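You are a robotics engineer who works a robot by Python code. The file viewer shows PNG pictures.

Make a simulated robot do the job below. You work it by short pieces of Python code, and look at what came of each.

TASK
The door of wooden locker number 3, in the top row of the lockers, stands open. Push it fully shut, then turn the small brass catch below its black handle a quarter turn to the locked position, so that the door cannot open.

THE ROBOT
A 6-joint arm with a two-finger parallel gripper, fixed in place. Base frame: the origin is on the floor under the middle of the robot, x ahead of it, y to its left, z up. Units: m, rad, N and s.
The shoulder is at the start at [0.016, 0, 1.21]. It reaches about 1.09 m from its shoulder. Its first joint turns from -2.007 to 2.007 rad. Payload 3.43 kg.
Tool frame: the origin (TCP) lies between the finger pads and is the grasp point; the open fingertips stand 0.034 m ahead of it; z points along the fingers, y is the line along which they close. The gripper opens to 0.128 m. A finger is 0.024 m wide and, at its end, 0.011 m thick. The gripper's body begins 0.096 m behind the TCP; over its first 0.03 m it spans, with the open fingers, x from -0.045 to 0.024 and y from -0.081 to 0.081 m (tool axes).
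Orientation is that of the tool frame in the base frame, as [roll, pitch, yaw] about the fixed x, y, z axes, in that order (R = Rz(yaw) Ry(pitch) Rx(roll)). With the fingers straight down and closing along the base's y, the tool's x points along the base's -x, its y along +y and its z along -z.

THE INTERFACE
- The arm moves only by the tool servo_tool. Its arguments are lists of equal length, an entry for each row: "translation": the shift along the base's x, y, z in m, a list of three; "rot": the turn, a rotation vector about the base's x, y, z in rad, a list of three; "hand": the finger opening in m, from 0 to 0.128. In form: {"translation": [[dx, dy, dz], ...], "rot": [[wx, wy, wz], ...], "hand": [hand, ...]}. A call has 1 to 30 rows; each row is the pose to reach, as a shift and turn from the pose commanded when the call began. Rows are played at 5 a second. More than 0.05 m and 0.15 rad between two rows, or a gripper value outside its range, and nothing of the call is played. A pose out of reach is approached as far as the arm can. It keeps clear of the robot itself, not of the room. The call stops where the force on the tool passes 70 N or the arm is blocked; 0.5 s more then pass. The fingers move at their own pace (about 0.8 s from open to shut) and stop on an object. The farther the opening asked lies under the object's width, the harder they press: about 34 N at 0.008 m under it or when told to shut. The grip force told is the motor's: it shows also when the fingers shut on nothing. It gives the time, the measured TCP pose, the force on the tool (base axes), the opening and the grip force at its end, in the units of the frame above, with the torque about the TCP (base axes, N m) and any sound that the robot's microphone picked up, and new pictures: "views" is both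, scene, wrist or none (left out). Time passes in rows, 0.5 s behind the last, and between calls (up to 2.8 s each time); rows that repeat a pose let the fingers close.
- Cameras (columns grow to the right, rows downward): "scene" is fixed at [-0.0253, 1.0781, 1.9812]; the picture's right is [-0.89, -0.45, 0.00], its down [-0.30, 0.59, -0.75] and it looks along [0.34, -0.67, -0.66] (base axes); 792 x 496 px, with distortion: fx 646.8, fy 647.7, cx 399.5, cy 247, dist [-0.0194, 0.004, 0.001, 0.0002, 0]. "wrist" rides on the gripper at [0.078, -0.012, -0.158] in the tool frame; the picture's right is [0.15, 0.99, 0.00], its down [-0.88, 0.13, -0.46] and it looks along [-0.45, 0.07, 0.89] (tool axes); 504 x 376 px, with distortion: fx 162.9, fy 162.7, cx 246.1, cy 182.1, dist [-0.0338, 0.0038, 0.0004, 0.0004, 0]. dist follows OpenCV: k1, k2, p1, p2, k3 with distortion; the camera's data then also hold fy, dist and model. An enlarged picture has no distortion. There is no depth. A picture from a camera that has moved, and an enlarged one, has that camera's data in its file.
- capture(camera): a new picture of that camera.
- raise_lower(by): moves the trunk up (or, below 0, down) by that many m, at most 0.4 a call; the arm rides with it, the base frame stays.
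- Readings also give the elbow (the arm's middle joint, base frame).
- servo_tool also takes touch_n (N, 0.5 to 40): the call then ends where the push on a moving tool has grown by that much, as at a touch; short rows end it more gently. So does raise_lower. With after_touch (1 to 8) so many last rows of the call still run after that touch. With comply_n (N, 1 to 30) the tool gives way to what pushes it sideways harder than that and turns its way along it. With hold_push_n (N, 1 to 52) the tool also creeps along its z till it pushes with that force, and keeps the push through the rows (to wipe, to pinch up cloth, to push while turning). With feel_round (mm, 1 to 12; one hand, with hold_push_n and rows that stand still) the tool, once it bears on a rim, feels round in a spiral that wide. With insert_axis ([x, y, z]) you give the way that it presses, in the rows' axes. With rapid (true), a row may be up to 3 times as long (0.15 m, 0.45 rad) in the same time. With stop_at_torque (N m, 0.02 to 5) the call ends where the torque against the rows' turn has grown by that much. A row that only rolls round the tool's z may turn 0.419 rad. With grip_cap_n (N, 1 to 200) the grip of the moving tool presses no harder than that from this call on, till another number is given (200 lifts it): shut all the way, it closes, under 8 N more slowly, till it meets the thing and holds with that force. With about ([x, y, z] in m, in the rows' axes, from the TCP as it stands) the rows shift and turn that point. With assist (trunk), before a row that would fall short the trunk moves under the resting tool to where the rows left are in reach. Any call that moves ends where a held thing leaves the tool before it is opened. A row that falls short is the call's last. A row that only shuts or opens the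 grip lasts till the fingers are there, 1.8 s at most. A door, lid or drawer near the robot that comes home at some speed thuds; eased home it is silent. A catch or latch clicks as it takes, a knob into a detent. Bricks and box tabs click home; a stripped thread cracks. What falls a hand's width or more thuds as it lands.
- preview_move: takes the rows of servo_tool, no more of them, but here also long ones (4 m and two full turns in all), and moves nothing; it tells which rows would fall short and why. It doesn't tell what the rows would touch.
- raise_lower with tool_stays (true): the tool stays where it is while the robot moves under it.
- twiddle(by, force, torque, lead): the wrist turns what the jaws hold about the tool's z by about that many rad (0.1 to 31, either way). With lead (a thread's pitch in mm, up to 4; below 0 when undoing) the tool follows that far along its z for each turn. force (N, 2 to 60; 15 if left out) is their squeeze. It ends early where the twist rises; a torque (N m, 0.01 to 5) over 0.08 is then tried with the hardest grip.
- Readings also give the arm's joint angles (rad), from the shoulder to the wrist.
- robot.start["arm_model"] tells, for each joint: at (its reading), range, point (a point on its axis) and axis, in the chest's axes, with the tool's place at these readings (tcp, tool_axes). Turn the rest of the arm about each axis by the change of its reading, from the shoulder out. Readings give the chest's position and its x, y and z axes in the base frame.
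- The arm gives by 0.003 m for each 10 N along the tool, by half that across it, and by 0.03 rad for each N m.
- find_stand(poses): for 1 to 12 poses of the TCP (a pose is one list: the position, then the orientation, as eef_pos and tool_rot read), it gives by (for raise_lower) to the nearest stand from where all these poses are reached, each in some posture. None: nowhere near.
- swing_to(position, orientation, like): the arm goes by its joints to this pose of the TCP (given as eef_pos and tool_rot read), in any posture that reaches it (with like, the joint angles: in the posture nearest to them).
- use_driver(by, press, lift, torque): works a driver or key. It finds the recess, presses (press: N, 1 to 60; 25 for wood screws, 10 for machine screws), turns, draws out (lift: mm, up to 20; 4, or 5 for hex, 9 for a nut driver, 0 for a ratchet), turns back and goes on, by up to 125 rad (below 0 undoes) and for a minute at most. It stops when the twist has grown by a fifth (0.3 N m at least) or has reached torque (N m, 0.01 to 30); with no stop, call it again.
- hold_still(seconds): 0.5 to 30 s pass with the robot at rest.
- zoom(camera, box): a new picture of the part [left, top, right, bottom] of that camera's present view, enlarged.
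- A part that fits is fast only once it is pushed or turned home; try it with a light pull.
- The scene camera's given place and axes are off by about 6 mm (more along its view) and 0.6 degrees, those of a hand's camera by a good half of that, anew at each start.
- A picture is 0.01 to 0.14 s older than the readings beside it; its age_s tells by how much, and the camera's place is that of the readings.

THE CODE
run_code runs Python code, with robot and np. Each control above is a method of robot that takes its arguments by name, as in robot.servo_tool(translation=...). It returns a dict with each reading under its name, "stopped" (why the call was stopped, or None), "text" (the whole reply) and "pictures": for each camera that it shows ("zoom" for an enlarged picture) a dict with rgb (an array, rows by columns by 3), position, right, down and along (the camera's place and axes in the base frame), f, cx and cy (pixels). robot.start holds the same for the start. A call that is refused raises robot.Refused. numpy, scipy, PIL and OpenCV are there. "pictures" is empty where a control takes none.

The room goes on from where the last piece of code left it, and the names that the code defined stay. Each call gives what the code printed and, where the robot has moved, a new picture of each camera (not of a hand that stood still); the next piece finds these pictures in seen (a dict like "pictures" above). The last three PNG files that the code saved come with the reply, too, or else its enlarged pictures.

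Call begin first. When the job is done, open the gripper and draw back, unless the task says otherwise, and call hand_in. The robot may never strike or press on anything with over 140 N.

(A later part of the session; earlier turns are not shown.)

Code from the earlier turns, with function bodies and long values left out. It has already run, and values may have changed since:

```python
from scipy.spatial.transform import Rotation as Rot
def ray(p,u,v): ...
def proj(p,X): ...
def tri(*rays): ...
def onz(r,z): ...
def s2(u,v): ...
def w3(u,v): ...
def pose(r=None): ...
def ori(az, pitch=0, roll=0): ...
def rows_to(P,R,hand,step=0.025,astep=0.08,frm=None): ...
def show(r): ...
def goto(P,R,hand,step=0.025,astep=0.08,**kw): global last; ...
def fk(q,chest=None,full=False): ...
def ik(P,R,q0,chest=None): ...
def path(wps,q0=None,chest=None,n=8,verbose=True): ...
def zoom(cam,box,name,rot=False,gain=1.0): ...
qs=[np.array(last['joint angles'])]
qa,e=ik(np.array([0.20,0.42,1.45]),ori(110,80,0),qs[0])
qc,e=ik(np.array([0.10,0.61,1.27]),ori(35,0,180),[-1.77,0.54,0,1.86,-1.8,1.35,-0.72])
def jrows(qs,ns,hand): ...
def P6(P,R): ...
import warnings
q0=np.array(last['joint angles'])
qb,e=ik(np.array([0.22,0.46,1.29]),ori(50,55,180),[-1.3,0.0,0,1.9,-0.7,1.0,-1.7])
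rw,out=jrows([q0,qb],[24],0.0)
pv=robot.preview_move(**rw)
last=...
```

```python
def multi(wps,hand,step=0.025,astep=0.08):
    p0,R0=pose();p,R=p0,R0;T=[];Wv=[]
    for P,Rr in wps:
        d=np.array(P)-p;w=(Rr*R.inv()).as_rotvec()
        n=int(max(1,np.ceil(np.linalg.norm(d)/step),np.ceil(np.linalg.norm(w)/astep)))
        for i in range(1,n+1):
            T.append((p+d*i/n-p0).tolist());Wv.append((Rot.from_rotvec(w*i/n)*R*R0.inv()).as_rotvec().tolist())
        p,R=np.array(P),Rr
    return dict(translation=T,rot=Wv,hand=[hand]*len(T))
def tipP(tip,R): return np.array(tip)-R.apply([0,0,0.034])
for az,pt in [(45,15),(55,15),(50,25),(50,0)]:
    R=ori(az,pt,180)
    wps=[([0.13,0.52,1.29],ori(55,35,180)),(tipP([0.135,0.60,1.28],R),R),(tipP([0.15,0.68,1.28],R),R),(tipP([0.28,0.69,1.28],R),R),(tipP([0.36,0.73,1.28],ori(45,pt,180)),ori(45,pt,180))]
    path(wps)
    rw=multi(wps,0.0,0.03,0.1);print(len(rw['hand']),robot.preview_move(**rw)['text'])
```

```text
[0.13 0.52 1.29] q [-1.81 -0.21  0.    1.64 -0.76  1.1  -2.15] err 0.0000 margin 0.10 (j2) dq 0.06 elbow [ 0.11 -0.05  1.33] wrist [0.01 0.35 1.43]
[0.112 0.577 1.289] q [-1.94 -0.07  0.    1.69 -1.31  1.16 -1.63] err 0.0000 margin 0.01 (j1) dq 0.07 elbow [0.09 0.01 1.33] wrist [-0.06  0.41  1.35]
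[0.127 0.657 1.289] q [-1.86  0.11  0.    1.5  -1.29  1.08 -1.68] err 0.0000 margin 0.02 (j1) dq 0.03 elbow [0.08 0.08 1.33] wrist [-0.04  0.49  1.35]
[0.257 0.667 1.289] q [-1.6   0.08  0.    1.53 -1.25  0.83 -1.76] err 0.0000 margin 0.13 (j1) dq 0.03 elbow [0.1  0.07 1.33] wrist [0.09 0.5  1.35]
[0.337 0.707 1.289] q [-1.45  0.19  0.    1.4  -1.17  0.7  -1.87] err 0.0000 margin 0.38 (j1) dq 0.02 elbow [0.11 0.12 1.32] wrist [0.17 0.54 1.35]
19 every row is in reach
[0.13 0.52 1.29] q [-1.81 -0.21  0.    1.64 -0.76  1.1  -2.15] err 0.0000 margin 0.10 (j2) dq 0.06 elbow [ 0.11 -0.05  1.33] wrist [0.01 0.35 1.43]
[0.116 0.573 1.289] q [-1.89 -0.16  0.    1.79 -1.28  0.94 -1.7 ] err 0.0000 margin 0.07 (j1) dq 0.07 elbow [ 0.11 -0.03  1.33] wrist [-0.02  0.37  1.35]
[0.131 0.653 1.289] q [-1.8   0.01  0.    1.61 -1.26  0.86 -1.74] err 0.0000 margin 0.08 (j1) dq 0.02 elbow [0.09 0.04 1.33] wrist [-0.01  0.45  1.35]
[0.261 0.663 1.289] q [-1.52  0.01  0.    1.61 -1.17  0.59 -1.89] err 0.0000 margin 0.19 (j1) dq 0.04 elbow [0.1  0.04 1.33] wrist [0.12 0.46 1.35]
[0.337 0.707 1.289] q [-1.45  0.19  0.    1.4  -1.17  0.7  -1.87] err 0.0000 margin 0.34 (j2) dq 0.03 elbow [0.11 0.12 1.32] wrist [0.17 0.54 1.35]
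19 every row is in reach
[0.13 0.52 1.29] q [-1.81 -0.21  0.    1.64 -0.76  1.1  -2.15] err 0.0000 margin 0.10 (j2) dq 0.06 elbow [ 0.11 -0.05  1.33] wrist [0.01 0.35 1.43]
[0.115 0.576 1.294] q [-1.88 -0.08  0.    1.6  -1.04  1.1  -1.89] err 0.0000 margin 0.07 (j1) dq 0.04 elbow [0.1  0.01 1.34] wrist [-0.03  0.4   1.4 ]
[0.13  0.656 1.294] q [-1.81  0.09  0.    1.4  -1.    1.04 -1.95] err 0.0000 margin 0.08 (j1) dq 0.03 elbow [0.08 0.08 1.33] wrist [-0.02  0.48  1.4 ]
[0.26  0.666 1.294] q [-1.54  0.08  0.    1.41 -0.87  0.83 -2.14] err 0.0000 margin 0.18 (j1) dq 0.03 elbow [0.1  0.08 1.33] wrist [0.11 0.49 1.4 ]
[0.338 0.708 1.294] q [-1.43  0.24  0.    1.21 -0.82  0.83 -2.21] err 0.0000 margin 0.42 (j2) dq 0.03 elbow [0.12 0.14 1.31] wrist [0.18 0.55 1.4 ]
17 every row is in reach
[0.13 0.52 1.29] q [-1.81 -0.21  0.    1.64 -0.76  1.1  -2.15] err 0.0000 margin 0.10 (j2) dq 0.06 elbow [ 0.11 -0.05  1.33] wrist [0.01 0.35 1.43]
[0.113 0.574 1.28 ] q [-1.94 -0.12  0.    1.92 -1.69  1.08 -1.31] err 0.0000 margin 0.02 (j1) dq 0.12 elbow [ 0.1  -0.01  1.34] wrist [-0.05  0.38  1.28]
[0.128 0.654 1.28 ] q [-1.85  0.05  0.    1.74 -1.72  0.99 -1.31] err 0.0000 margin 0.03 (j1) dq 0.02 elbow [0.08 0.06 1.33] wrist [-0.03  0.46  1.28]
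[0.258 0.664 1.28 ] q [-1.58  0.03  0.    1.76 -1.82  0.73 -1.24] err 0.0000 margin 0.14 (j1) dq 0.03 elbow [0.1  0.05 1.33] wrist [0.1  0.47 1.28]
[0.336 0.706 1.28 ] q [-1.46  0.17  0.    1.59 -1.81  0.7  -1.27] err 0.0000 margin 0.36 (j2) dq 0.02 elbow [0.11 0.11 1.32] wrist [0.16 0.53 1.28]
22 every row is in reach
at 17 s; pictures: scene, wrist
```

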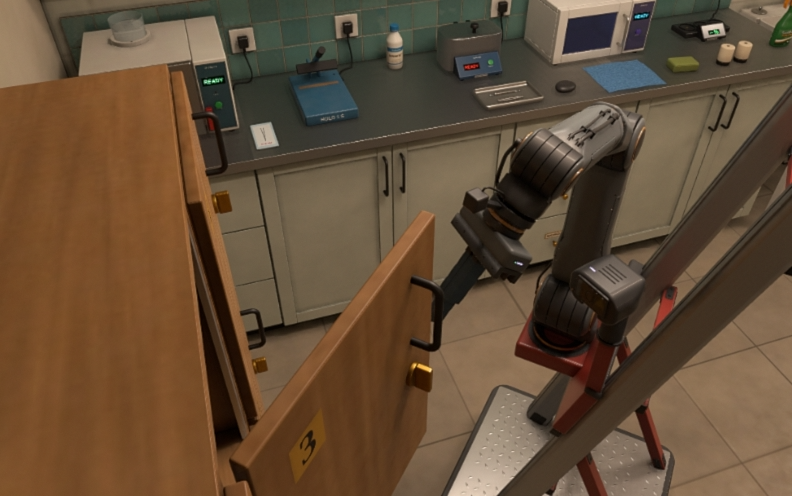

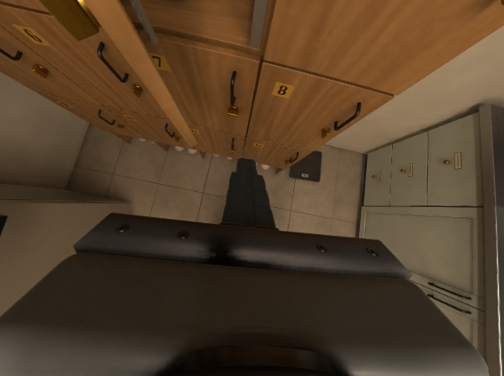

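```python
R=ori(48,10,180)
wps=[([0.125,0.515,1.285],ori(55,32,180)),(tipP([0.135,0.60,1.27],R),R),(tipP([0.145,0.65,1.27],R),R)]
path(wps)
rw=multi(wps,0.0,0.015,0.06);pv=robot.preview_move(**rw);print(len(rw['hand']),pv['text'])
if pv['text'].startswith('every row'):
    last=robot.servo_tool(**rw,touch_n=6);show(last)
```

```text
[0.125 0.515 1.285] q [-1.85 -0.24  0.    1.7  -0.84  1.08 -2.08] err 0.0000 margin 0.07 (j2) dq 0.07 elbow [ 0.12 -0.06  1.33] wrist [0.   0.34 1.42]
[0.113 0.575 1.276] q [-1.94 -0.1   0.    1.81 -1.44  1.09 -1.51] err 0.0000 margin 0.01 (j1) dq 0.08 elbow [ 0.1  -0.    1.34] wrist [-0.05  0.39  1.32]
[0.123 0.625 1.276] q [-1.88  0.    0.    1.7  -1.44  1.03 -1.52] err 0.0000 margin 0.02 (j1) dq 0.01 elbow [0.09 0.04 1.33] wrist [-0.04  0.44  1.32]
19 every row is in reach
time: 26.1
eef_pos: [0.1238, 0.6279, 1.276]
tool_rot: [-3.132, -1.398, 0.828]
ft_force: [0.1, 0.2, 0.2]
moment: [0.01, 0.0, 0.02]
width: 0.0
grasp_force: 26.6
joint angles: [-1.878, 0.005, 0.0, 1.691, -1.445, 1.03, -1.524]
elbow: [0.0863, 0.0407, 1.3311]
joints allow a turn about the tool's z of: [4.538, -1.396]
trunk travel left (down, up): [-0.425, 0.365]
chest position: [0.0991, 0.0003, 0.9131]
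chest axes: [[1.0, 0.0, 0.0], [0.0, 1.0, -0.0001], [0.0, 0.0001, 1.0]]
at 26 s; pictures: scene, wrist
```

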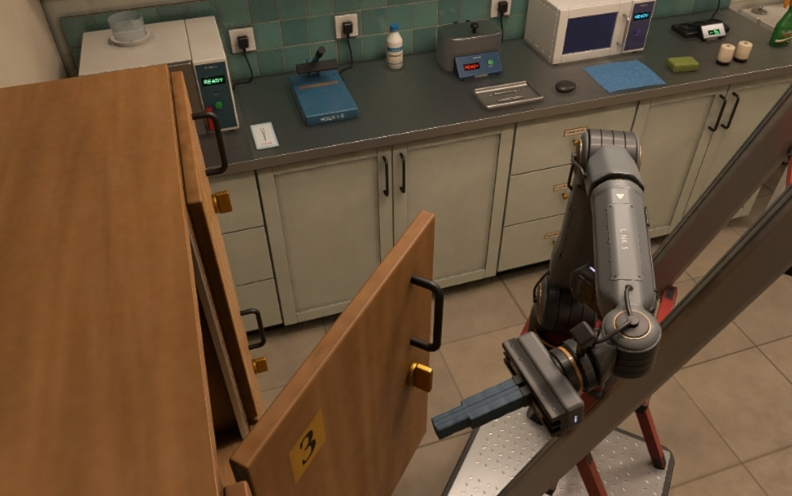

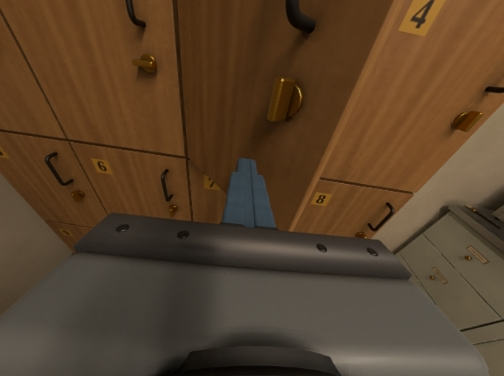

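```python
W2=seen['wrist'];S2=seen['scene']
H=np.array([0.183,0.915]);rr=0.262
def arc(a): return np.array([H[0]+rr*np.cos(np.radians(a)),H[1]+rr*np.sin(np.radians(a)),1.27])
wps=[]
for a in np.arange(-96,-59,2.0):
    Rr=ori(48-3*(a+96)/36,10,180);wps.append((tipP(arc(a),Rr),Rr))
rw=multi(wps,0.0,0.015,0.06);print(len(rw['hand']))
last=robot.servo_tool(**rw,touch_n=12);show(last)
```

```text
19
time: 33.4
eef_pos: [0.291, 0.6611, 1.2759]
tool_rot: [-3.141, -1.395, 0.785]
ft_force: [-0.8, -0.3, 0.7]
moment: [0.04, -0.02, 0.04]
width: 0.0
grasp_force: 26.6
joint angles: [-1.534, 0.059, 0.0, 1.632, -1.443, 0.742, -1.581]
elbow: [0.1014, 0.0686, 1.3305]
joints allow a turn about the tool's z of: [4.538, -1.396]
trunk travel left (down, up): [-0.425, 0.365]
chest position: [0.0991, 0.0003, 0.9131]
chest axes: [[1.0, 0.0, 0.0], [0.0, 1.0, -0.0001], [0.0, 0.0001, 1.0]]
at 33 s; pictures: scene, wrist
```

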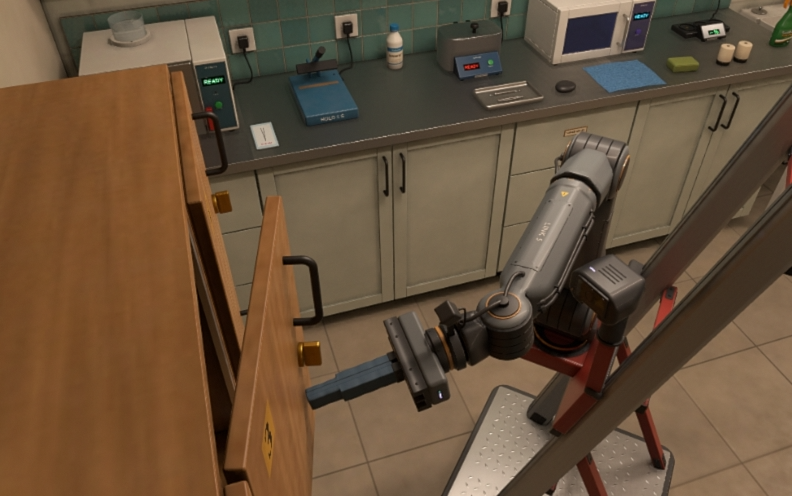

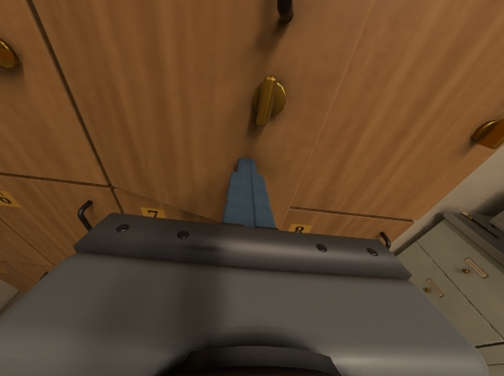

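```python
wps=[]
Rr=ori(45,10,180)
for a in np.arange(-59,-42.9,0.8):
    wps.append((tipP(arc(a),Rr),Rr))
rw=multi(wps,0.0,0.015,0.06);print(len(rw['hand']))
last=robot.servo_tool(**rw,touch_n=7);show(last)
p,R=pose();tip=p+R.apply([0,0,0.034]);nrm=np.array([0.709,0.705,0]);print(tip,tip@nrm)
```

```text
21
time: 38.3
eef_pos: [0.3451, 0.7087, 1.2758]
tool_rot: [-3.139, -1.397, 0.783]
ft_force: [-1.5, -0.6, 1.1]
moment: [0.01, 0.0, 0.02]
width: 0.0
grasp_force: 26.1
joint angles: [-1.44, 0.182, 0.0, 1.484, -1.408, 0.653, -1.641]
elbow: [0.1152, 0.111, 1.3179]
joints allow a turn about the tool's z of: [4.538, -1.396]
trunk travel left (down, up): [-0.427, 0.363]
chest position: [0.0991, 0.0003, 0.9131]
chest axes: [[1.0, -0.0001, 0.0], [0.0001, 1.0, -0.0001], [0.0, 0.0001, 1.0]]
heard: click
stopped in row 21: the force on the tool changed by as much as was asked; the commanded pose now lies on the row's line, as far along as the tool got
[0.3688 0.7324 1.2699] 0.7777921267563966
at 38 s; pictures: scene, wrist
```

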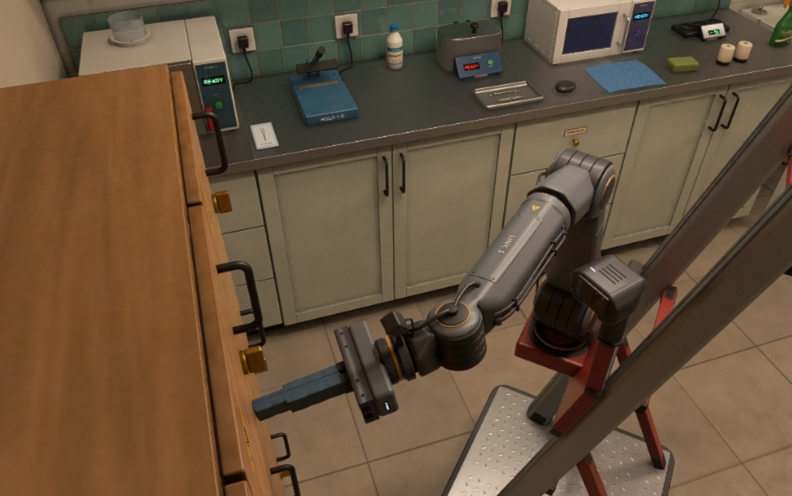

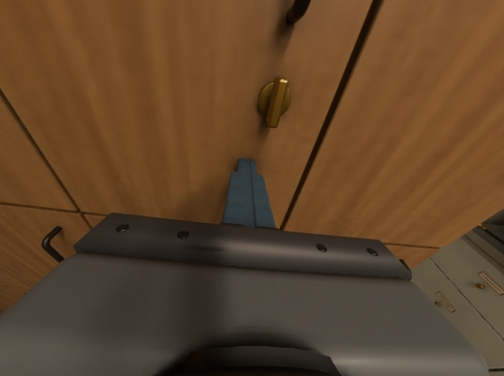

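```python
n=np.array([np.cos(np.radians(45)),np.sin(np.radians(45)),0])
last=robot.servo_tool(translation=[(n*0.001*i).tolist() for i in range(1,7)],rot=[[0,0,0]]*6,hand=[0]*6,touch_n=8);show(last)
p,R=pose();tip=p+R.apply([0,0,0.034]);print(tip,tip@nrm)
Za=zoom('scene',[150,160,280,260],'z1.png')
Zs=zoom('scene',[205,320,305,400],'z2.png')
Zw=zoom('wrist',[235,65,315,135],'z3.png')
print(Zs['rgb'].shape,Zw['rgb'].shape)
```

```text
time: 39.5
eef_pos: [0.3452, 0.7085, 1.2756]
tool_rot: [-3.139, -1.397, 0.783]
ft_force: [-1.3, -0.1, 1.3]
moment: [0.04, -0.01, -0.01]
width: 0.0
grasp_force: 26.5
joint angles: [-1.44, 0.182, 0.0, 1.485, -1.408, 0.653, -1.641]
elbow: [0.1152, 0.111, 1.3179]
joints allow a turn about the tool's z of: [4.538, -1.222]
trunk travel left (down, up): [-0.427, 0.363]
chest position: [0.0991, 0.0003, 0.9131]
chest axes: [[1.0, -0.0001, 0.0], [0.0001, 1.0, -0.0001], [0.0, 0.0001, 1.0]]
stopped in row 4: the force on the tool changed by as much as was asked; the commanded pose now lies on the row's line, as far along as the tool got
[0.3689 0.7322 1.2697] 0.7777220267563967
(498, 792, 3) (376, 504, 3)
at 40 s; pictures: scene, wrist, z1.png, z2.png, z3.png
```

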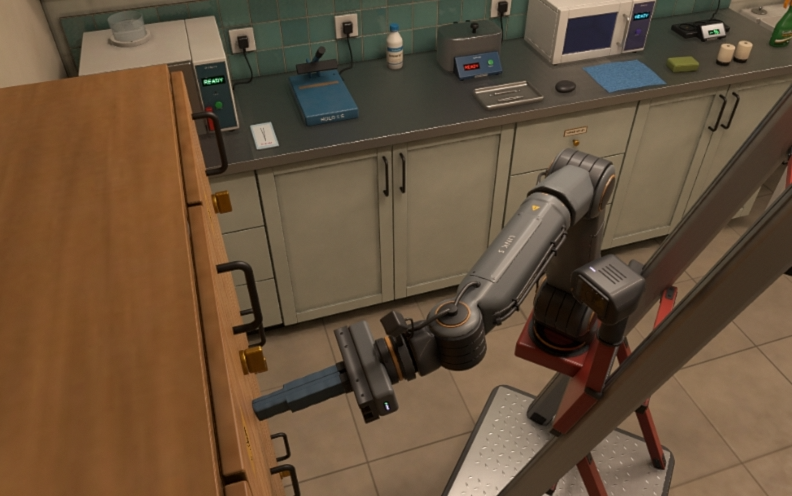

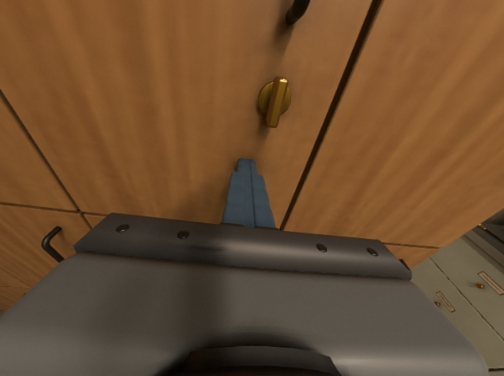

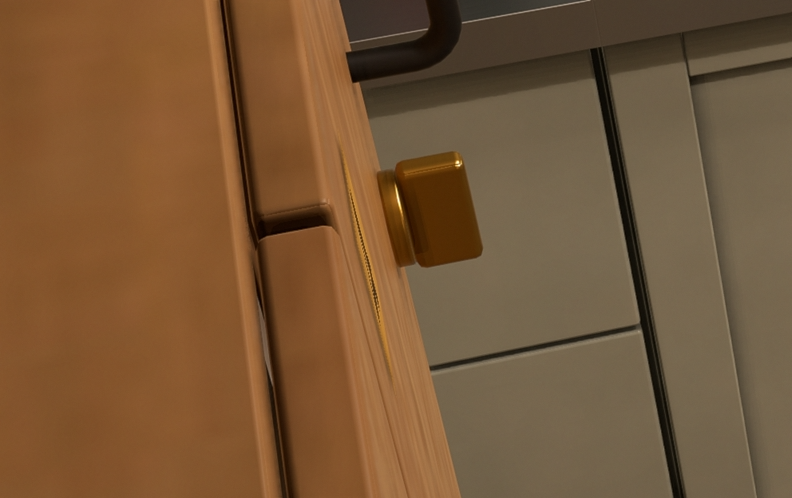

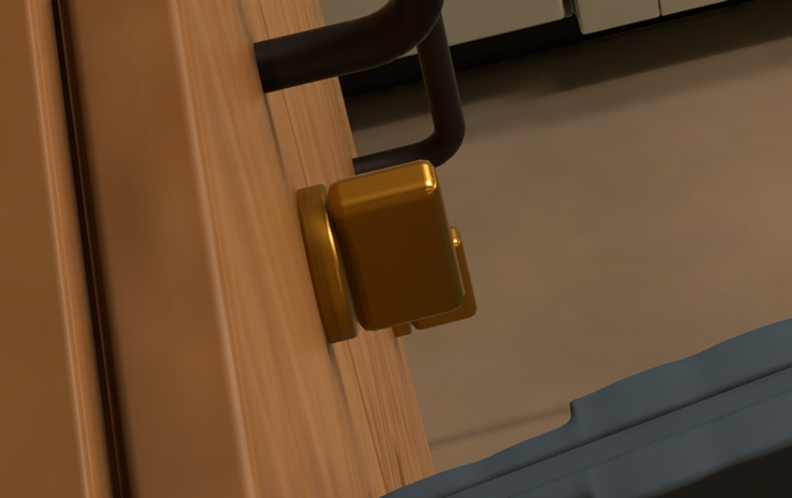

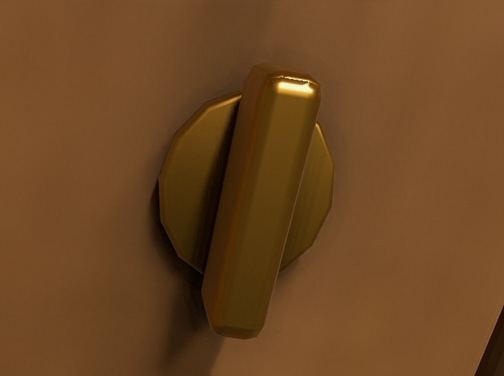

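```python
for nme,a,b in [('disc',(342,262),(246,186)),('front',(447,245),(265,208)),('front top',(430,178),(295,88)),('front bot',(461,312),(236,333))]:
    X,e=tri(ray(Zs,*a),ray(Zw,*b));print(nme,X,e,X@nrm)
def onplane(r,d0,nn=nrm):
    o,d=r;return o+d*(d0-o@nn)/(d@nn)
for d0 in (0.772,0.775):
    print(onplane(ray(Zw,246,186),d0),np.linalg.norm(onplane(ray(Zw,159,180),d0)-onplane(ray(Zw,334,190),d0)))
C=onplane(ray(Zw,246,186),0.773)
for dz in (0,0.1,0.2,0.3):
    ch=np.array([0.0991,0.0003,0.9131])+dz*np.array([-0.28,0,1])
    q=np.array(last['joint angles'])
    for back,roll in [(0.10,180),(0.042,180),(0.042,135),(0.042,85),(0.15,85)]:
        q,e=ik(C-n*back,ori(45,0,roll),q,ch);print(dz,back,roll,q.round(2),round(e,4))
```

```text
disc [0.3688 0.7164 1.353 ] [0.0024, 0.0024] 0.7665991873507237
front [0.3542 0.7023 1.3527] [0.0036, 0.0036] 0.7462297068788488
front top [0.3553 0.7016 1.3697] [0.0022, 0.0022] 0.7465464970403382
front bot [0.3544 0.7027 1.3324] [0.0042, 0.0042] 0.7466984832368921
[0.3746 0.7183 1.3538] 0.03197648734421143
[0.377  0.7201 1.3533] 0.032536667235974176
0 0.1 180 [-1.51  0.02  0.    1.6  -1.62  0.73 -1.5 ] 0.0
0 0.042 180 [-1.44  0.13  0.    1.47 -1.61  0.65 -1.53] 0.0
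0 0.042 135 [-1.44  0.13  0.    1.47 -1.61  0.65 -2.31] 0.0
0 0.042 85 [-1.44  0.13  0.    1.47 -1.61  0.65 -3.18] 0.0
0 0.15 85 [-1.59 -0.06  0.    1.69 -1.62  0.8  -3.16] 0.0
0.1 0.1 180 [-1.45  0.04  0.    1.81 -1.91  0.72 -1.13] 0.0
0.1 0.042 180 [-1.38  0.15  0.    1.68 -1.93  0.65 -1.13] 0.0
0.1 0.042 135 [-1.38  0.15  0.    1.68 -1.93  0.65 -1.91] 0.0
0.1 0.042 85 [-1.38  0.15  0.    1.68 -1.93  0.65 -2.79] 0.0
0.1 0.15 85 [-1.52 -0.05  0.    1.91 -1.88  0.78 -2.81] 0.0
0.2 0.1 180 [-1.39  0.12  0.    1.96 -2.19  0.78 -0.79] 0.0
0.2 0.042 180 [-1.33  0.23  0.    1.82 -2.22  0.71 -0.78] 0.0
0.2 0.042 135 [-1.33  0.23  0.    1.82 -2.22  0.71 -1.56] 0.0
0.2 0.042 85 [-1.33  0.23  0.    1.82 -2.22  0.71 -2.44] 0.0
0.2 0.15 85 [-1.46  0.03  0.    2.07 -2.14  0.83 -2.47] 0.0
0.3 0.1 180 [-1.34  0.26  0.    2.06 -2.4   0.9  -0.52] 0.0
0.3 0.042 180 [-1.28  0.36  0.    1.91 -2.44  0.83 -0.52] 0.0
0.3 0.042 135 [-1.28  0.36  0.    1.91 -2.44  0.83 -1.3 ] 0.0
0.3 0.042 85 [-1.28  0.36  0.    1.91 -2.44  0.83 -2.17] 0.0
0.3 0.15 85 [-1.4   0.18  0.    2.17 -2.36  0.95 -2.18] 0.0
at 40 s; pictures: none, as the robot has not moved
```

```python
p,R=pose()
goto(p-n*0.075,R,0.0,step=0.015)
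last=robot.raise_lower(by=0.18,tool_stays=True);show(last)
Rg=ori(45,0,180)
rw=rows_to(C-n*0.10,Rg,0.045,0.012,0.04);pv=robot.preview_move(**rw);print(pv['text'])
if pv['text'].startswith('every row'):
    last=robot.servo_tool(**rw);show(last)
W3=robot.capture(camera='wrist')['pictures']['wrist']
u,v=proj(W3,C)[0];print(u,v)
Zw2=zoom('wrist',[int(u-42),int(v-32),int(u+42),int(v+31)],'z1.png')
```

```text
time: 41.2
eef_pos: [0.2927, 0.6566, 1.2765]
tool_rot: [-3.141, -1.397, 0.785]
ft_force: [-0.7, -0.4, 0.0]
moment: [0.01, -0.04, 0.04]
width: 0.0
grasp_force: 26.2
joint angles: [-1.532, 0.044, 0.0, 1.649, -1.447, 0.738, -1.58]
elbow: [0.1008, 0.0597, 1.3307]
joints allow a turn about the tool's z of: [4.538, -1.396]
trunk travel left (down, up): [-0.427, 0.363]
chest position: [0.0991, 0.0003, 0.9131]
chest axes: [[1.0, 0.0, 0.0], [0.0, 1.0, -0.0001], [0.0, 0.0001, 1.0]]
time: 44.3
eef_pos: [0.2928, 0.6563, 1.2755]
tool_rot: [3.141, -1.395, 0.786]
ft_force: [0.6, -0.4, 0.7]
moment: [0.0, 0.02, 0.01]
width: 0.0
grasp_force: 26.1
joint angles: [-1.428, 0.154, 0.0, 1.96, -1.984, 0.7, -0.92]
elbow: [0.065, 0.1045, 1.5001]
trunk travel left (down, up): [-0.607, 0.183]
chest position: [0.0495, 0.0013, 1.0925]
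chest axes: [[1.0, 0.0, -0.0002], [0.0, 1.0, -0.0002], [0.0002, 0.0002, 1.0]]
every row is in reach
time: 46.1
eef_pos: [0.3046, 0.6469, 1.3549]
tool_rot: [2.581, -1.563, 1.35]
ft_force: [-0.2, -0.4, 0.5]
moment: [-0.01, 0.02, 0.04]
width: 0.0455
grasp_force: 0.1
joint angles: [-1.405, 0.094, 0.0, 1.939, -2.126, 0.75, -0.867]
elbow: [0.06, 0.0823, 1.5058]
joints allow a turn about the tool's z of: [3.84, -2.094]
trunk travel left (down, up): [-0.607, 0.183]
chest position: [0.0493, 0.0012, 1.0924]
chest axes: [[1.0, 0.0, 0.0], [0.0, 1.0, -0.0001], [0.0, 0.0001, 1.0]]
245.54037801648977 152.58558803103102
at 46 s; pictures: scene, wrist, z1.png
```

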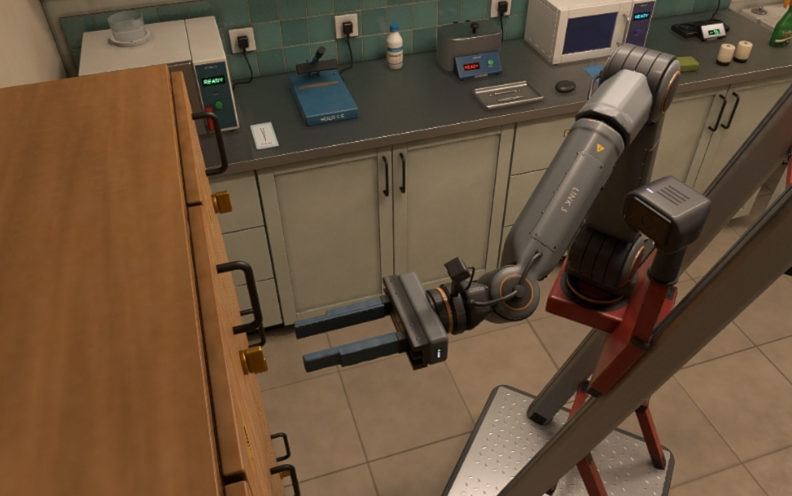

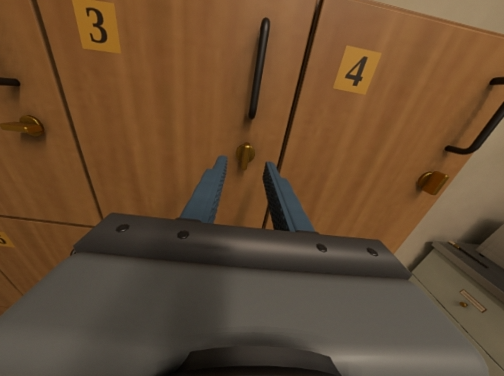

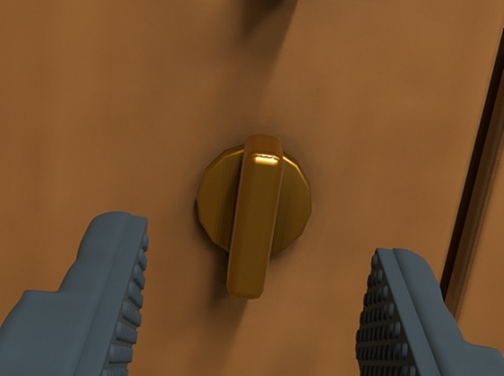

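```python
p,R=pose();print(R.as_matrix())
print('tips',proj(Zw2,[p+R.apply([0.012,s*0.0227,0.034]) for s in(1,-1)]))
print('C',proj(Zw2,C))
X,e=tri(ray(Zw,246,186),ray(Zw2,254,201));print(X,e,X@nrm)
print(onplane(ray(Zw2,254,201),0.773))
goto(C-n*0.068,Rg,0.045,step=0.006,touch_n=5)
W4=robot.capture(camera='wrist')['pictures']['wrist']
u,v=proj(W4,C)[0];print(u,v)
Zw3=zoom('wrist',[int(u-42),int(v-32),int(u+42),int(v+31)],'z1.png')
Zs3=zoom('scene',[225,310,335,390],'z2.png')
p,R=pose()
print('tips',proj(Zw3,[p+R.apply([0.012,s*0.0227,0.034]) for s in(1,-1)]),proj(Zw3,C))
print('tips s',proj(Zs3,[p+R.apply([x,s*0.0227,0.034]) for s in(1,-1) for x in (0.012,-0.012)]),proj(Zs3,C))
```

```text
[[ 0.0017  0.7099  0.7043]
 [ 0.0076 -0.7043  0.7099]
 [ 1.      0.0041 -0.0066]]
tips [[372.9655 246.4869]
 [158.3461 216.321 ]]
C [[255.4669 195.6572]]
[0.37   0.7146 1.3544] [0.0004, 0.0004] 0.7661566789577734
[0.3752 0.7191 1.352 ]
time: 47.9
eef_pos: [0.3276, 0.6705, 1.3541]
tool_rot: [-0.253, -1.569, -2.11]
ft_force: [-0.9, 0.5, 0.0]
moment: [-0.02, 0.02, -0.01]
width: 0.0455
grasp_force: 0.2
joint angles: [-1.37, 0.164, 0.0, 1.859, -2.152, 0.728, -0.85]
elbow: [0.0709, 0.1051, 1.4986]
joints allow a turn about the tool's z of: [3.84, -2.094]
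trunk travel left (down, up): [-0.607, 0.183]
chest position: [0.0494, 0.0012, 1.0924]
chest axes: [[1.0, 0.0, 0.0], [0.0, 1.0, -0.0001], [0.0, 0.0001, 1.0]]
245.50576463285657 161.36012003420672
tips [[375.4599 208.8282]
 [158.3123 178.055 ]] [[255.2654 194.2975]]
tips s [[293.9412 138.1029]
 [310.0952 215.7331]
 [330.4013 308.8549]
 [346.4842 386.2329]] [[148.2503 307.5924]]
at 48 s; pictures: scene, wrist, z1.png, z2.png
```

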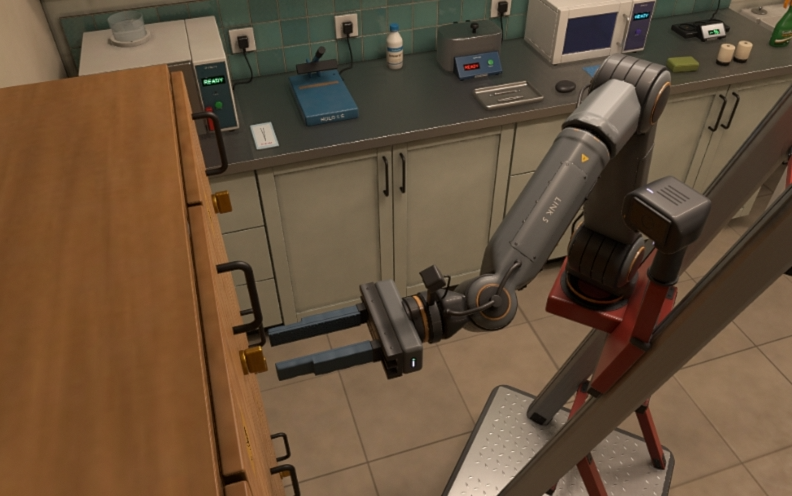

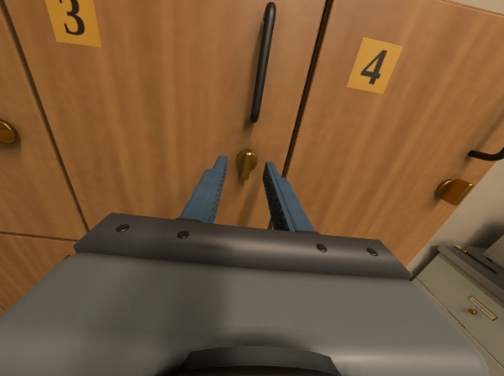

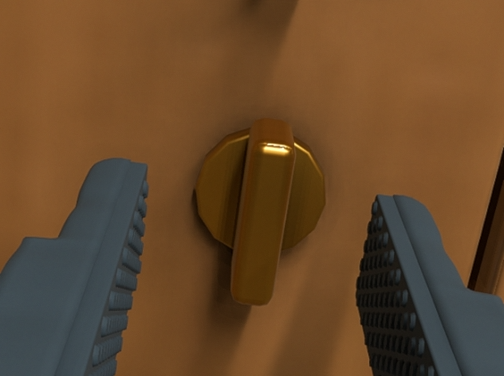

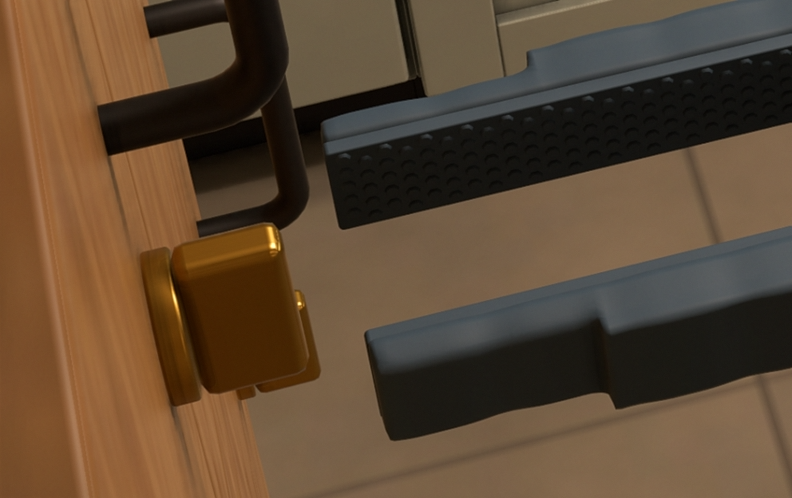

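```python
last=robot.hold_still(seconds=0.5);show(last)
p,R=pose();print(R.as_matrix())
W5=robot.capture(camera='wrist')['pictures']['wrist']
for w in (W4,Zw3,W5):
    print(R.inv().apply(np.array(w['position'])-p),R.inv().apply(w['along']),w['f'],w['cx'],w['cy'])
print(fk(last['joint angles'])[0],fk(last['joint angles'])[1].as_matrix())
# relative measure in the scene zoom: fingertip corners and catch
t=np.array([n[1],-n[0],0])
cs=np.array([(324,138),(341,229),(366,333),(391,440)],float)
mod=np.array([p+R.apply(v) for v in ([0.012,0.0227,0.034],[-0.012,0.0227,0.034],[0.012,-0.0227,0.034],[-0.012,-0.032,0.034])])
off=(cs-proj(Zs3,mod));print(off)
o=off.mean(0)
for nme,a,b in [('disc',(185,326),(260,189)),('front',(292,311),(264,226)),('front top',(274,238),(274,148)),('front bot',(306,371),(252,302))]:
    X,e=tri(ray(Zs3,*(np.array(a)-o)),ray(Zw3,*b));print(nme,X,e,X@nrm,R.inv().apply(X-p))
```

```text
time: 48.4
eef_pos: [0.3276, 0.6706, 1.354]
tool_rot: [-0.151, -1.568, -2.21]
ft_force: [0.9, -0.4, 0.6]
mean force: [-0.13, -0.18, 0.19]
moment: [0.0, 0.04, 0.02]
width: 0.0455
grasp_force: 0.1
joint angles: [-1.37, 0.164, 0.0, 1.857, -2.152, 0.728, -0.85]
elbow: [0.0709, 0.1051, 1.4986]
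trunk travel left (down, up): [-0.607, 0.183]
chest position: [0.0494, 0.0012, 1.0924]
chest axes: [[1.0, 0.0, 0.0], [0.0, 1.0, -0.0001], [0.0, 0.0001, 1.0]]
[[-0.0017  0.7037  0.7105]
 [-0.0022 -0.7105  0.7037]
 [ 1.     -0.0004  0.0028]]
[ 0.079  -0.0116 -0.1557] [-0.4496  0.0663  0.8908] 162.9 246.1 182.1
[ 0.079  -0.0116 -0.1557] [-0.4496  0.0663  0.8908] 966.6 258.8 317.6
[ 0.0789 -0.0117 -0.1555] [-0.4495  0.0663  0.8908] 162.9 246.1 182.1
[0.3286 0.6726 1.3553] [[-0.0015  0.7036  0.7106]
 [-0.0043 -0.7106  0.7036]
 [ 1.     -0.002   0.0042]]
[[30.4206 -0.9387]
 [31.3786 12.4135]
 [35.5005 23.3667]
 [36.6231 16.3203]]
disc [0.3752 0.719  1.3541] [0.0015, 0.0015] 0.7728889134056981 [-0.0001 -0.0009  0.0679]
front [0.361  0.7044 1.3519] [0.0024, 0.0024] 0.7525755103694032 [-0.0022 -0.0005  0.0475]
front top [0.3614 0.7039 1.3713] [0.0008, 0.0008] 0.7524900531197892 [0.0172 0.0001 0.0475]
front bot [0.3612 0.7044 1.3326] [0.0024, 0.0024] 0.7526388818848512 [-0.0215 -0.0004  0.0475]
at 48 s; pictures: scene, wrist
```

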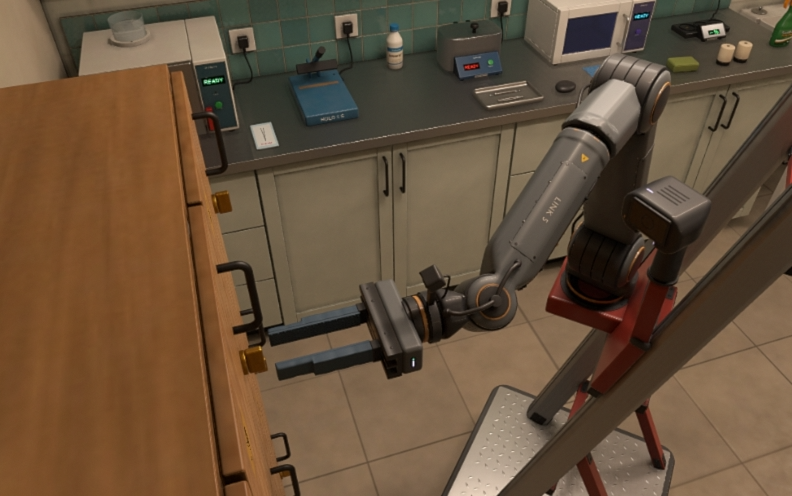

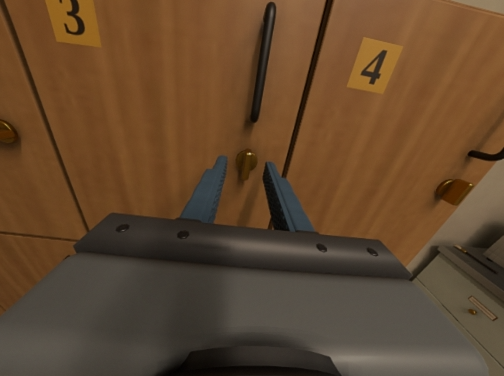

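```python
C=np.array([0.3757,0.7182,1.3507])
goto(C-n*0.040,Rg,0.028,step=0.005,touch_n=5)
last=robot.hold_still(seconds=0.5);show(last)
Zw4=zoom('wrist',[205,140,289,203],'z1.png',gain=1.3)
Zs4=zoom('scene',[225,325,305,385],'z2.png',gain=1.3)
```

```text
time: 50.0
eef_pos: [0.3487, 0.6914, 1.3501]
tool_rot: [-0.138, -1.567, -2.223]
ft_force: [0.2, -0.5, 0.1]
moment: [0.0, 0.0, -0.02]
width: 0.0285
grasp_force: 0.1
joint angles: [-1.339, 0.22, 0.0, 1.798, -2.178, 0.702, -0.834]
elbow: [0.0804, 0.1289, 1.493]
joints allow a turn about the tool's z of: [3.84, -2.094]
trunk travel left (down, up): [-0.607, 0.183]
chest position: [0.0494, 0.0012, 1.0924]
chest axes: [[1.0, 0.0, 0.0], [0.0, 1.0, -0.0001], [0.0, 0.0001, 1.0]]
time: 50.5
eef_pos: [0.3485, 0.6912, 1.3501]
tool_rot: [-0.117, -1.568, -2.244]
ft_force: [-0.7, 0.5, -1.0]
mean force: [-0.12, 0.26, 0.02]
moment: [-0.01, 0.0, -0.02]
width: 0.0285
grasp_force: 0.1
joint angles: [-1.339, 0.218, 0.0, 1.799, -2.18, 0.702, -0.833]
elbow: [0.0804, 0.1289, 1.493]
trunk travel left (down, up): [-0.607, 0.183]
chest position: [0.0494, 0.0012, 1.0924]
chest axes: [[1.0, 0.0, 0.0], [0.0, 1.0, -0.0001], [0.0, 0.0001, 1.0]]
at 50 s; pictures: scene, wrist, z1.png, z2.png
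```

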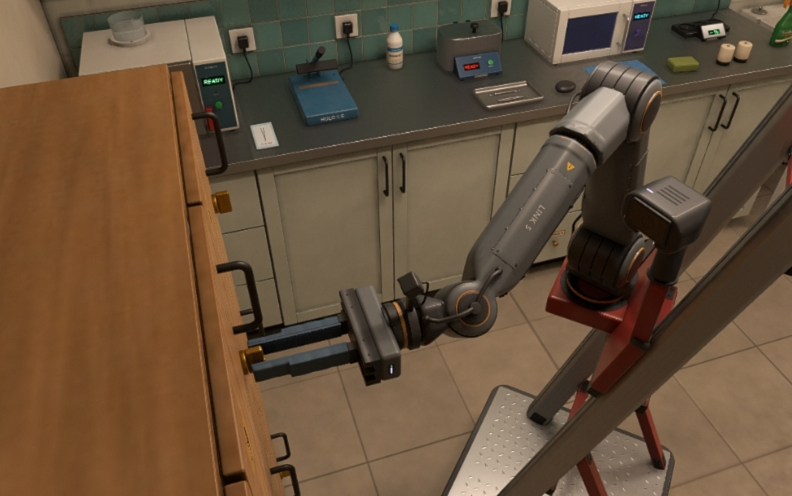

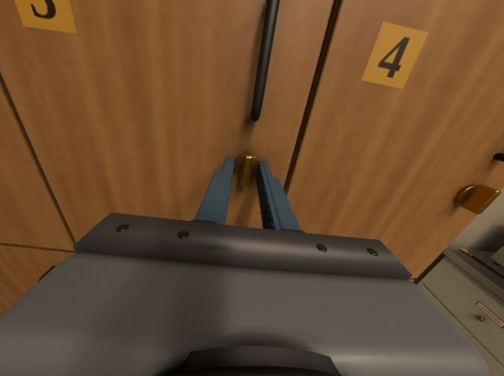

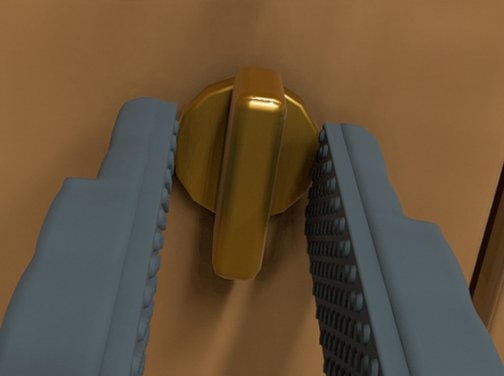

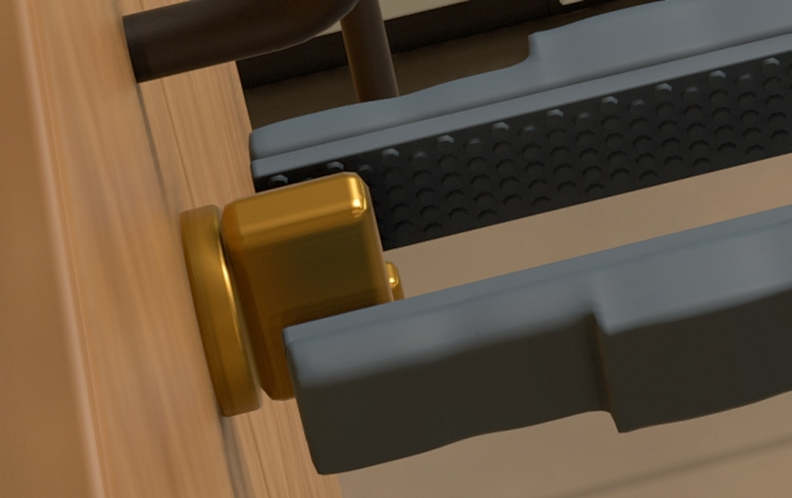

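```python
d=(np.array([0,0,0.0008])+n*0.0005).tolist()
last=robot.servo_tool(translation=[d]*2,rot=[[0,0,0]]*2,hand=[0.028]*2);show(last)
last=robot.servo_tool(translation=[[0,0,0]]*6,rot=[[0,0,0]]*6,hand=[0.0]*6,grip_cap_n=30);show(last)
def roll_of():
    p,R=pose();return np.degrees((Rg.inv()*R).as_rotvec())
print(roll_of())
k=10
last=robot.servo_tool(translation=[[0,0,0]]*k,rot=[(-n*0.04*(i+1)).tolist() for i in range(k)],hand=[0.0]*k,stop_at_torque=0.5);show(last)
print(roll_of())
Zw5=zoom('wrist',[205,140,289,203],'z1.png',gain=1.3)
```

```text
time: 51.0
eef_pos: [0.3468, 0.6898, 1.3502]
tool_rot: [-0.146, -1.568, -2.215]
ft_force: [0.4, 0.1, 0.5]
moment: [-0.03, -0.02, 0.0]
width: 0.0285
grasp_force: 0.0
joint angles: [-1.34, 0.216, 0.0, 1.799, -2.176, 0.702, -0.836]
elbow: [0.0797, 0.1266, 1.4938]
joints allow a turn about the tool's z of: [3.84, -2.094]
trunk travel left (down, up): [-0.607, 0.183]
chest position: [0.0494, 0.0013, 1.0924]
chest axes: [[1.0, 0.0, 0.0], [0.0, 1.0, -0.0002], [0.0, 0.0002, 1.0]]
time: 53.2
eef_pos: [0.3475, 0.6891, 1.3518]
tool_rot: [-0.017, -1.568, -2.342]
ft_force: [2.1, -1.9, 0.4]
mean force: [0.95, -2.17, 0.14]
moment: [0.17, -0.1, 0.09]
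width: 0.01
grasp_force: 27.8
joint angles: [-1.339, 0.215, 0.0, 1.799, -2.178, 0.7, -0.836]
elbow: [0.0798, 0.1271, 1.4917]
joints allow a turn about the tool's z of: [3.84, -2.094]
trunk travel left (down, up): [-0.607, 0.183]
chest position: [0.0495, 0.001, 1.0924]
chest axes: [[1.0, 0.0, -0.0001], [0.0, 1.0, 0.0001], [0.0001, -0.0001, 1.0]]
[-0.1607  0.1602  0.0025]
time: 55.5
eef_pos: [0.3473, 0.6894, 1.3516]
tool_rot: [1.555, -1.18, 2.368]
ft_force: [0.4, -7.3, 0.9]
moment: [0.24, -0.17, 0.12]
width: 0.01
grasp_force: 28.3
joint angles: [-1.339, 0.216, 0.0, 1.801, -2.185, 0.702, -1.218]
elbow: [0.0818, 0.1258, 1.4924]
joints allow a turn about the tool's z of: [4.189, -1.745]
trunk travel left (down, up): [-0.607, 0.183]
chest position: [0.0493, 0.0008, 1.0924]
chest axes: [[1.0, 0.0001, 0.0], [-0.0001, 1.0, 0.0003], [0.0, -0.0003, 1.0]]
[ -0.2257   0.309  -22.3889]
at 55 s; pictures: scene, wrist, z1.png
```

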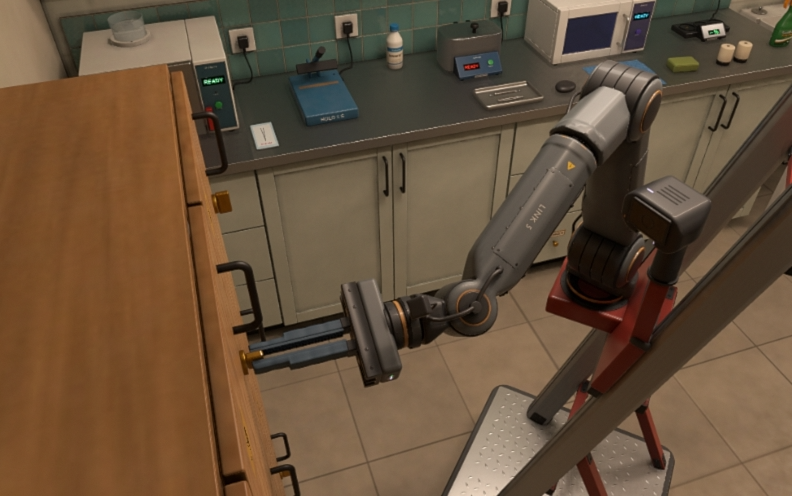

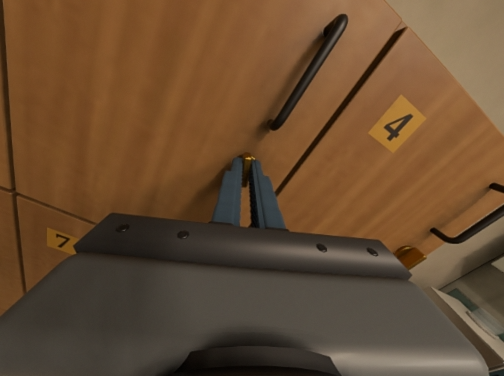

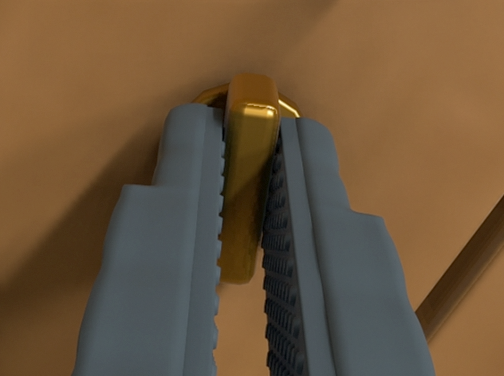

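```python
def turn(deg,shift=np.zeros(3),step=0.04,tq=0.4):
    global last
    a=np.radians(deg);k=int(np.ceil(abs(a)/step))
    last=robot.servo_tool(translation=[(shift*(i+1)/k).tolist() for i in range(k)],rot=[(n*a*(i+1)/k).tolist() for i in range(k)],hand=[0.0]*k,stop_at_torque=tq);show(last)
    F=np.array(last['ft_force']);M=np.array(last['moment'])
    print('roll',roll_of(),'F n,t,z',F@n,F@t,F[2],'Mn',M@n)
    return F
F=turn(-32,shift=t*0.0005)
if not last['stopped'] and np.linalg.norm(F)<18:
    F=turn(-30,shift=(t*(F@t)+np.array([0,0,F[2]]))*0.0001)
Zw5=zoom('wrist',[205,140,289,203],'z1.png',gain=1.3)
```

```text
time: 58.5
eef_pos: [0.3478, 0.6896, 1.35]
tool_rot: [1.565, -0.622, 2.358]
ft_force: [1.4, -2.9, 1.2]
moment: [-0.15, 0.13, -0.13]
width: 0.01
grasp_force: 27.7
joint angles: [-1.339, 0.216, 0.0, 1.801, -2.183, 0.698, -1.778]
elbow: [0.0791, 0.1243, 1.4932]
joints allow a turn about the tool's z of: [4.712, -1.222]
trunk travel left (down, up): [-0.607, 0.183]
chest position: [0.0494, 0.0011, 1.0924]
chest axes: [[1.0, 0.0, -0.0001], [0.0, 1.0, 0.0001], [0.0001, -0.0001, 1.0]]
roll [ -0.2112   0.2066 -54.3617] F n,t,z -1.0606601717798212 3.040559159102154 1.2 Mn -0.014142135623730956
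time: 61.5
eef_pos: [0.3477, 0.6898, 1.3495]
tool_rot: [1.571, -0.093, 2.357]
ft_force: [0.7, -4.9, -0.3]
moment: [0.04, 0.07, 0.05]
width: 0.01
grasp_force: 27.5
joint angles: [-1.339, 0.215, 0.0, 1.799, -2.18, 0.695, -2.311]
elbow: [0.0791, 0.1243, 1.4932]
joints allow a turn about the tool's z of: [5.236, -0.698]
trunk travel left (down, up): [-0.607, 0.183]
chest position: [0.0494, 0.001, 1.0924]
chest axes: [[1.0, 0.0, 0.0], [0.0, 1.0, 0.0001], [0.0, -0.0001, 1.0]]
roll [  0.0469   0.0255 -84.6715] F n,t,z -2.9698484809834995 3.9597979746446663 -0.3 Mn 0.07778174593052023
at 61 s; pictures: scene, wrist, z1.png
```

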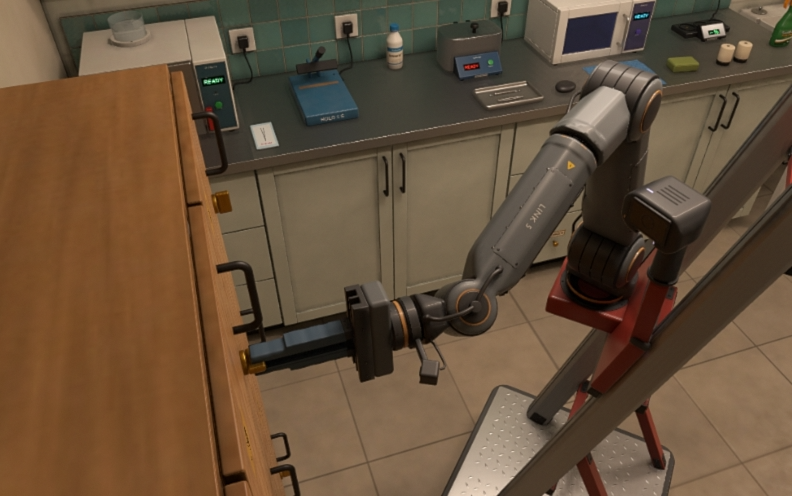

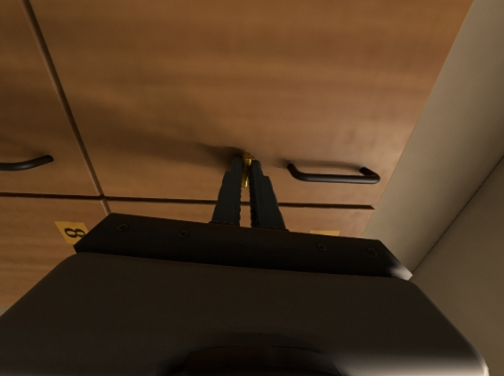

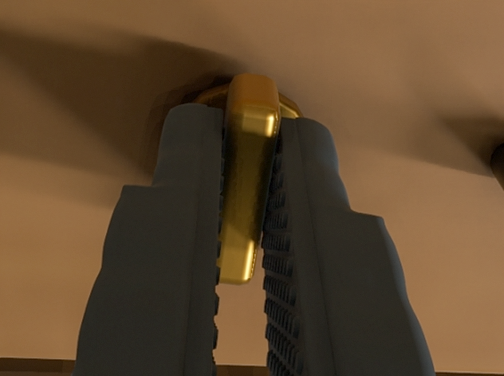

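```python
F=turn(-6.5,step=0.012,tq=0.2)
last=robot.hold_still(seconds=0.6);show(last);print(roll_of(),np.array(last['moment'])@n)
```

```text
time: 64.0
eef_pos: [0.3472, 0.6896, 1.3492]
tool_rot: [1.571, 0.002, 2.356]
ft_force: [-0.2, -1.2, 0.2]
moment: [0.15, 0.03, 0.08]
width: 0.01
grasp_force: 28.1
joint angles: [-1.339, 0.215, 0.0, 1.799, -2.18, 0.695, -2.405]
elbow: [0.0785, 0.1279, 1.4934]
joints allow a turn about the tool's z of: [5.411, -0.524]
trunk travel left (down, up): [-0.607, 0.183]
chest position: [0.0494, 0.0012, 1.0924]
chest axes: [[1.0, 0.0001, 0.0], [-0.0001, 1.0, -0.0001], [0.0, 0.0001, 1.0]]
stopped in row 10: the torque grew by the amount asked; the commanded pose is now the measured one
roll [  0.0004  -0.0179 -90.1146] F n,t,z -0.9899494936611665 0.7071067811865475 0.2 Mn 0.12727922061357855
time: 64.6
eef_pos: [0.3472, 0.6896, 1.3492]
tool_rot: [1.571, -0.001, 2.359]
ft_force: [0.2, -0.6, 0.0]
mean force: [0.9, -0.85, 0.1]
moment: [0.1, 0.05, 0.08]
width: 0.01
grasp_force: 27.6
joint angles: [-1.339, 0.215, 0.0, 1.799, -2.18, 0.695, -2.405]
elbow: [0.0785, 0.1279, 1.4934]
trunk travel left (down, up): [-0.607, 0.183]
chest position: [0.0494, 0.0012, 1.0924]
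chest axes: [[1.0, 0.0001, 0.0], [-0.0001, 1.0, -0.0001], [0.0, 0.0001, 1.0]]
[  0.1355   0.117  -89.9427] 0.10606601717798214
at 65 s; pictures: scene, wrist
```

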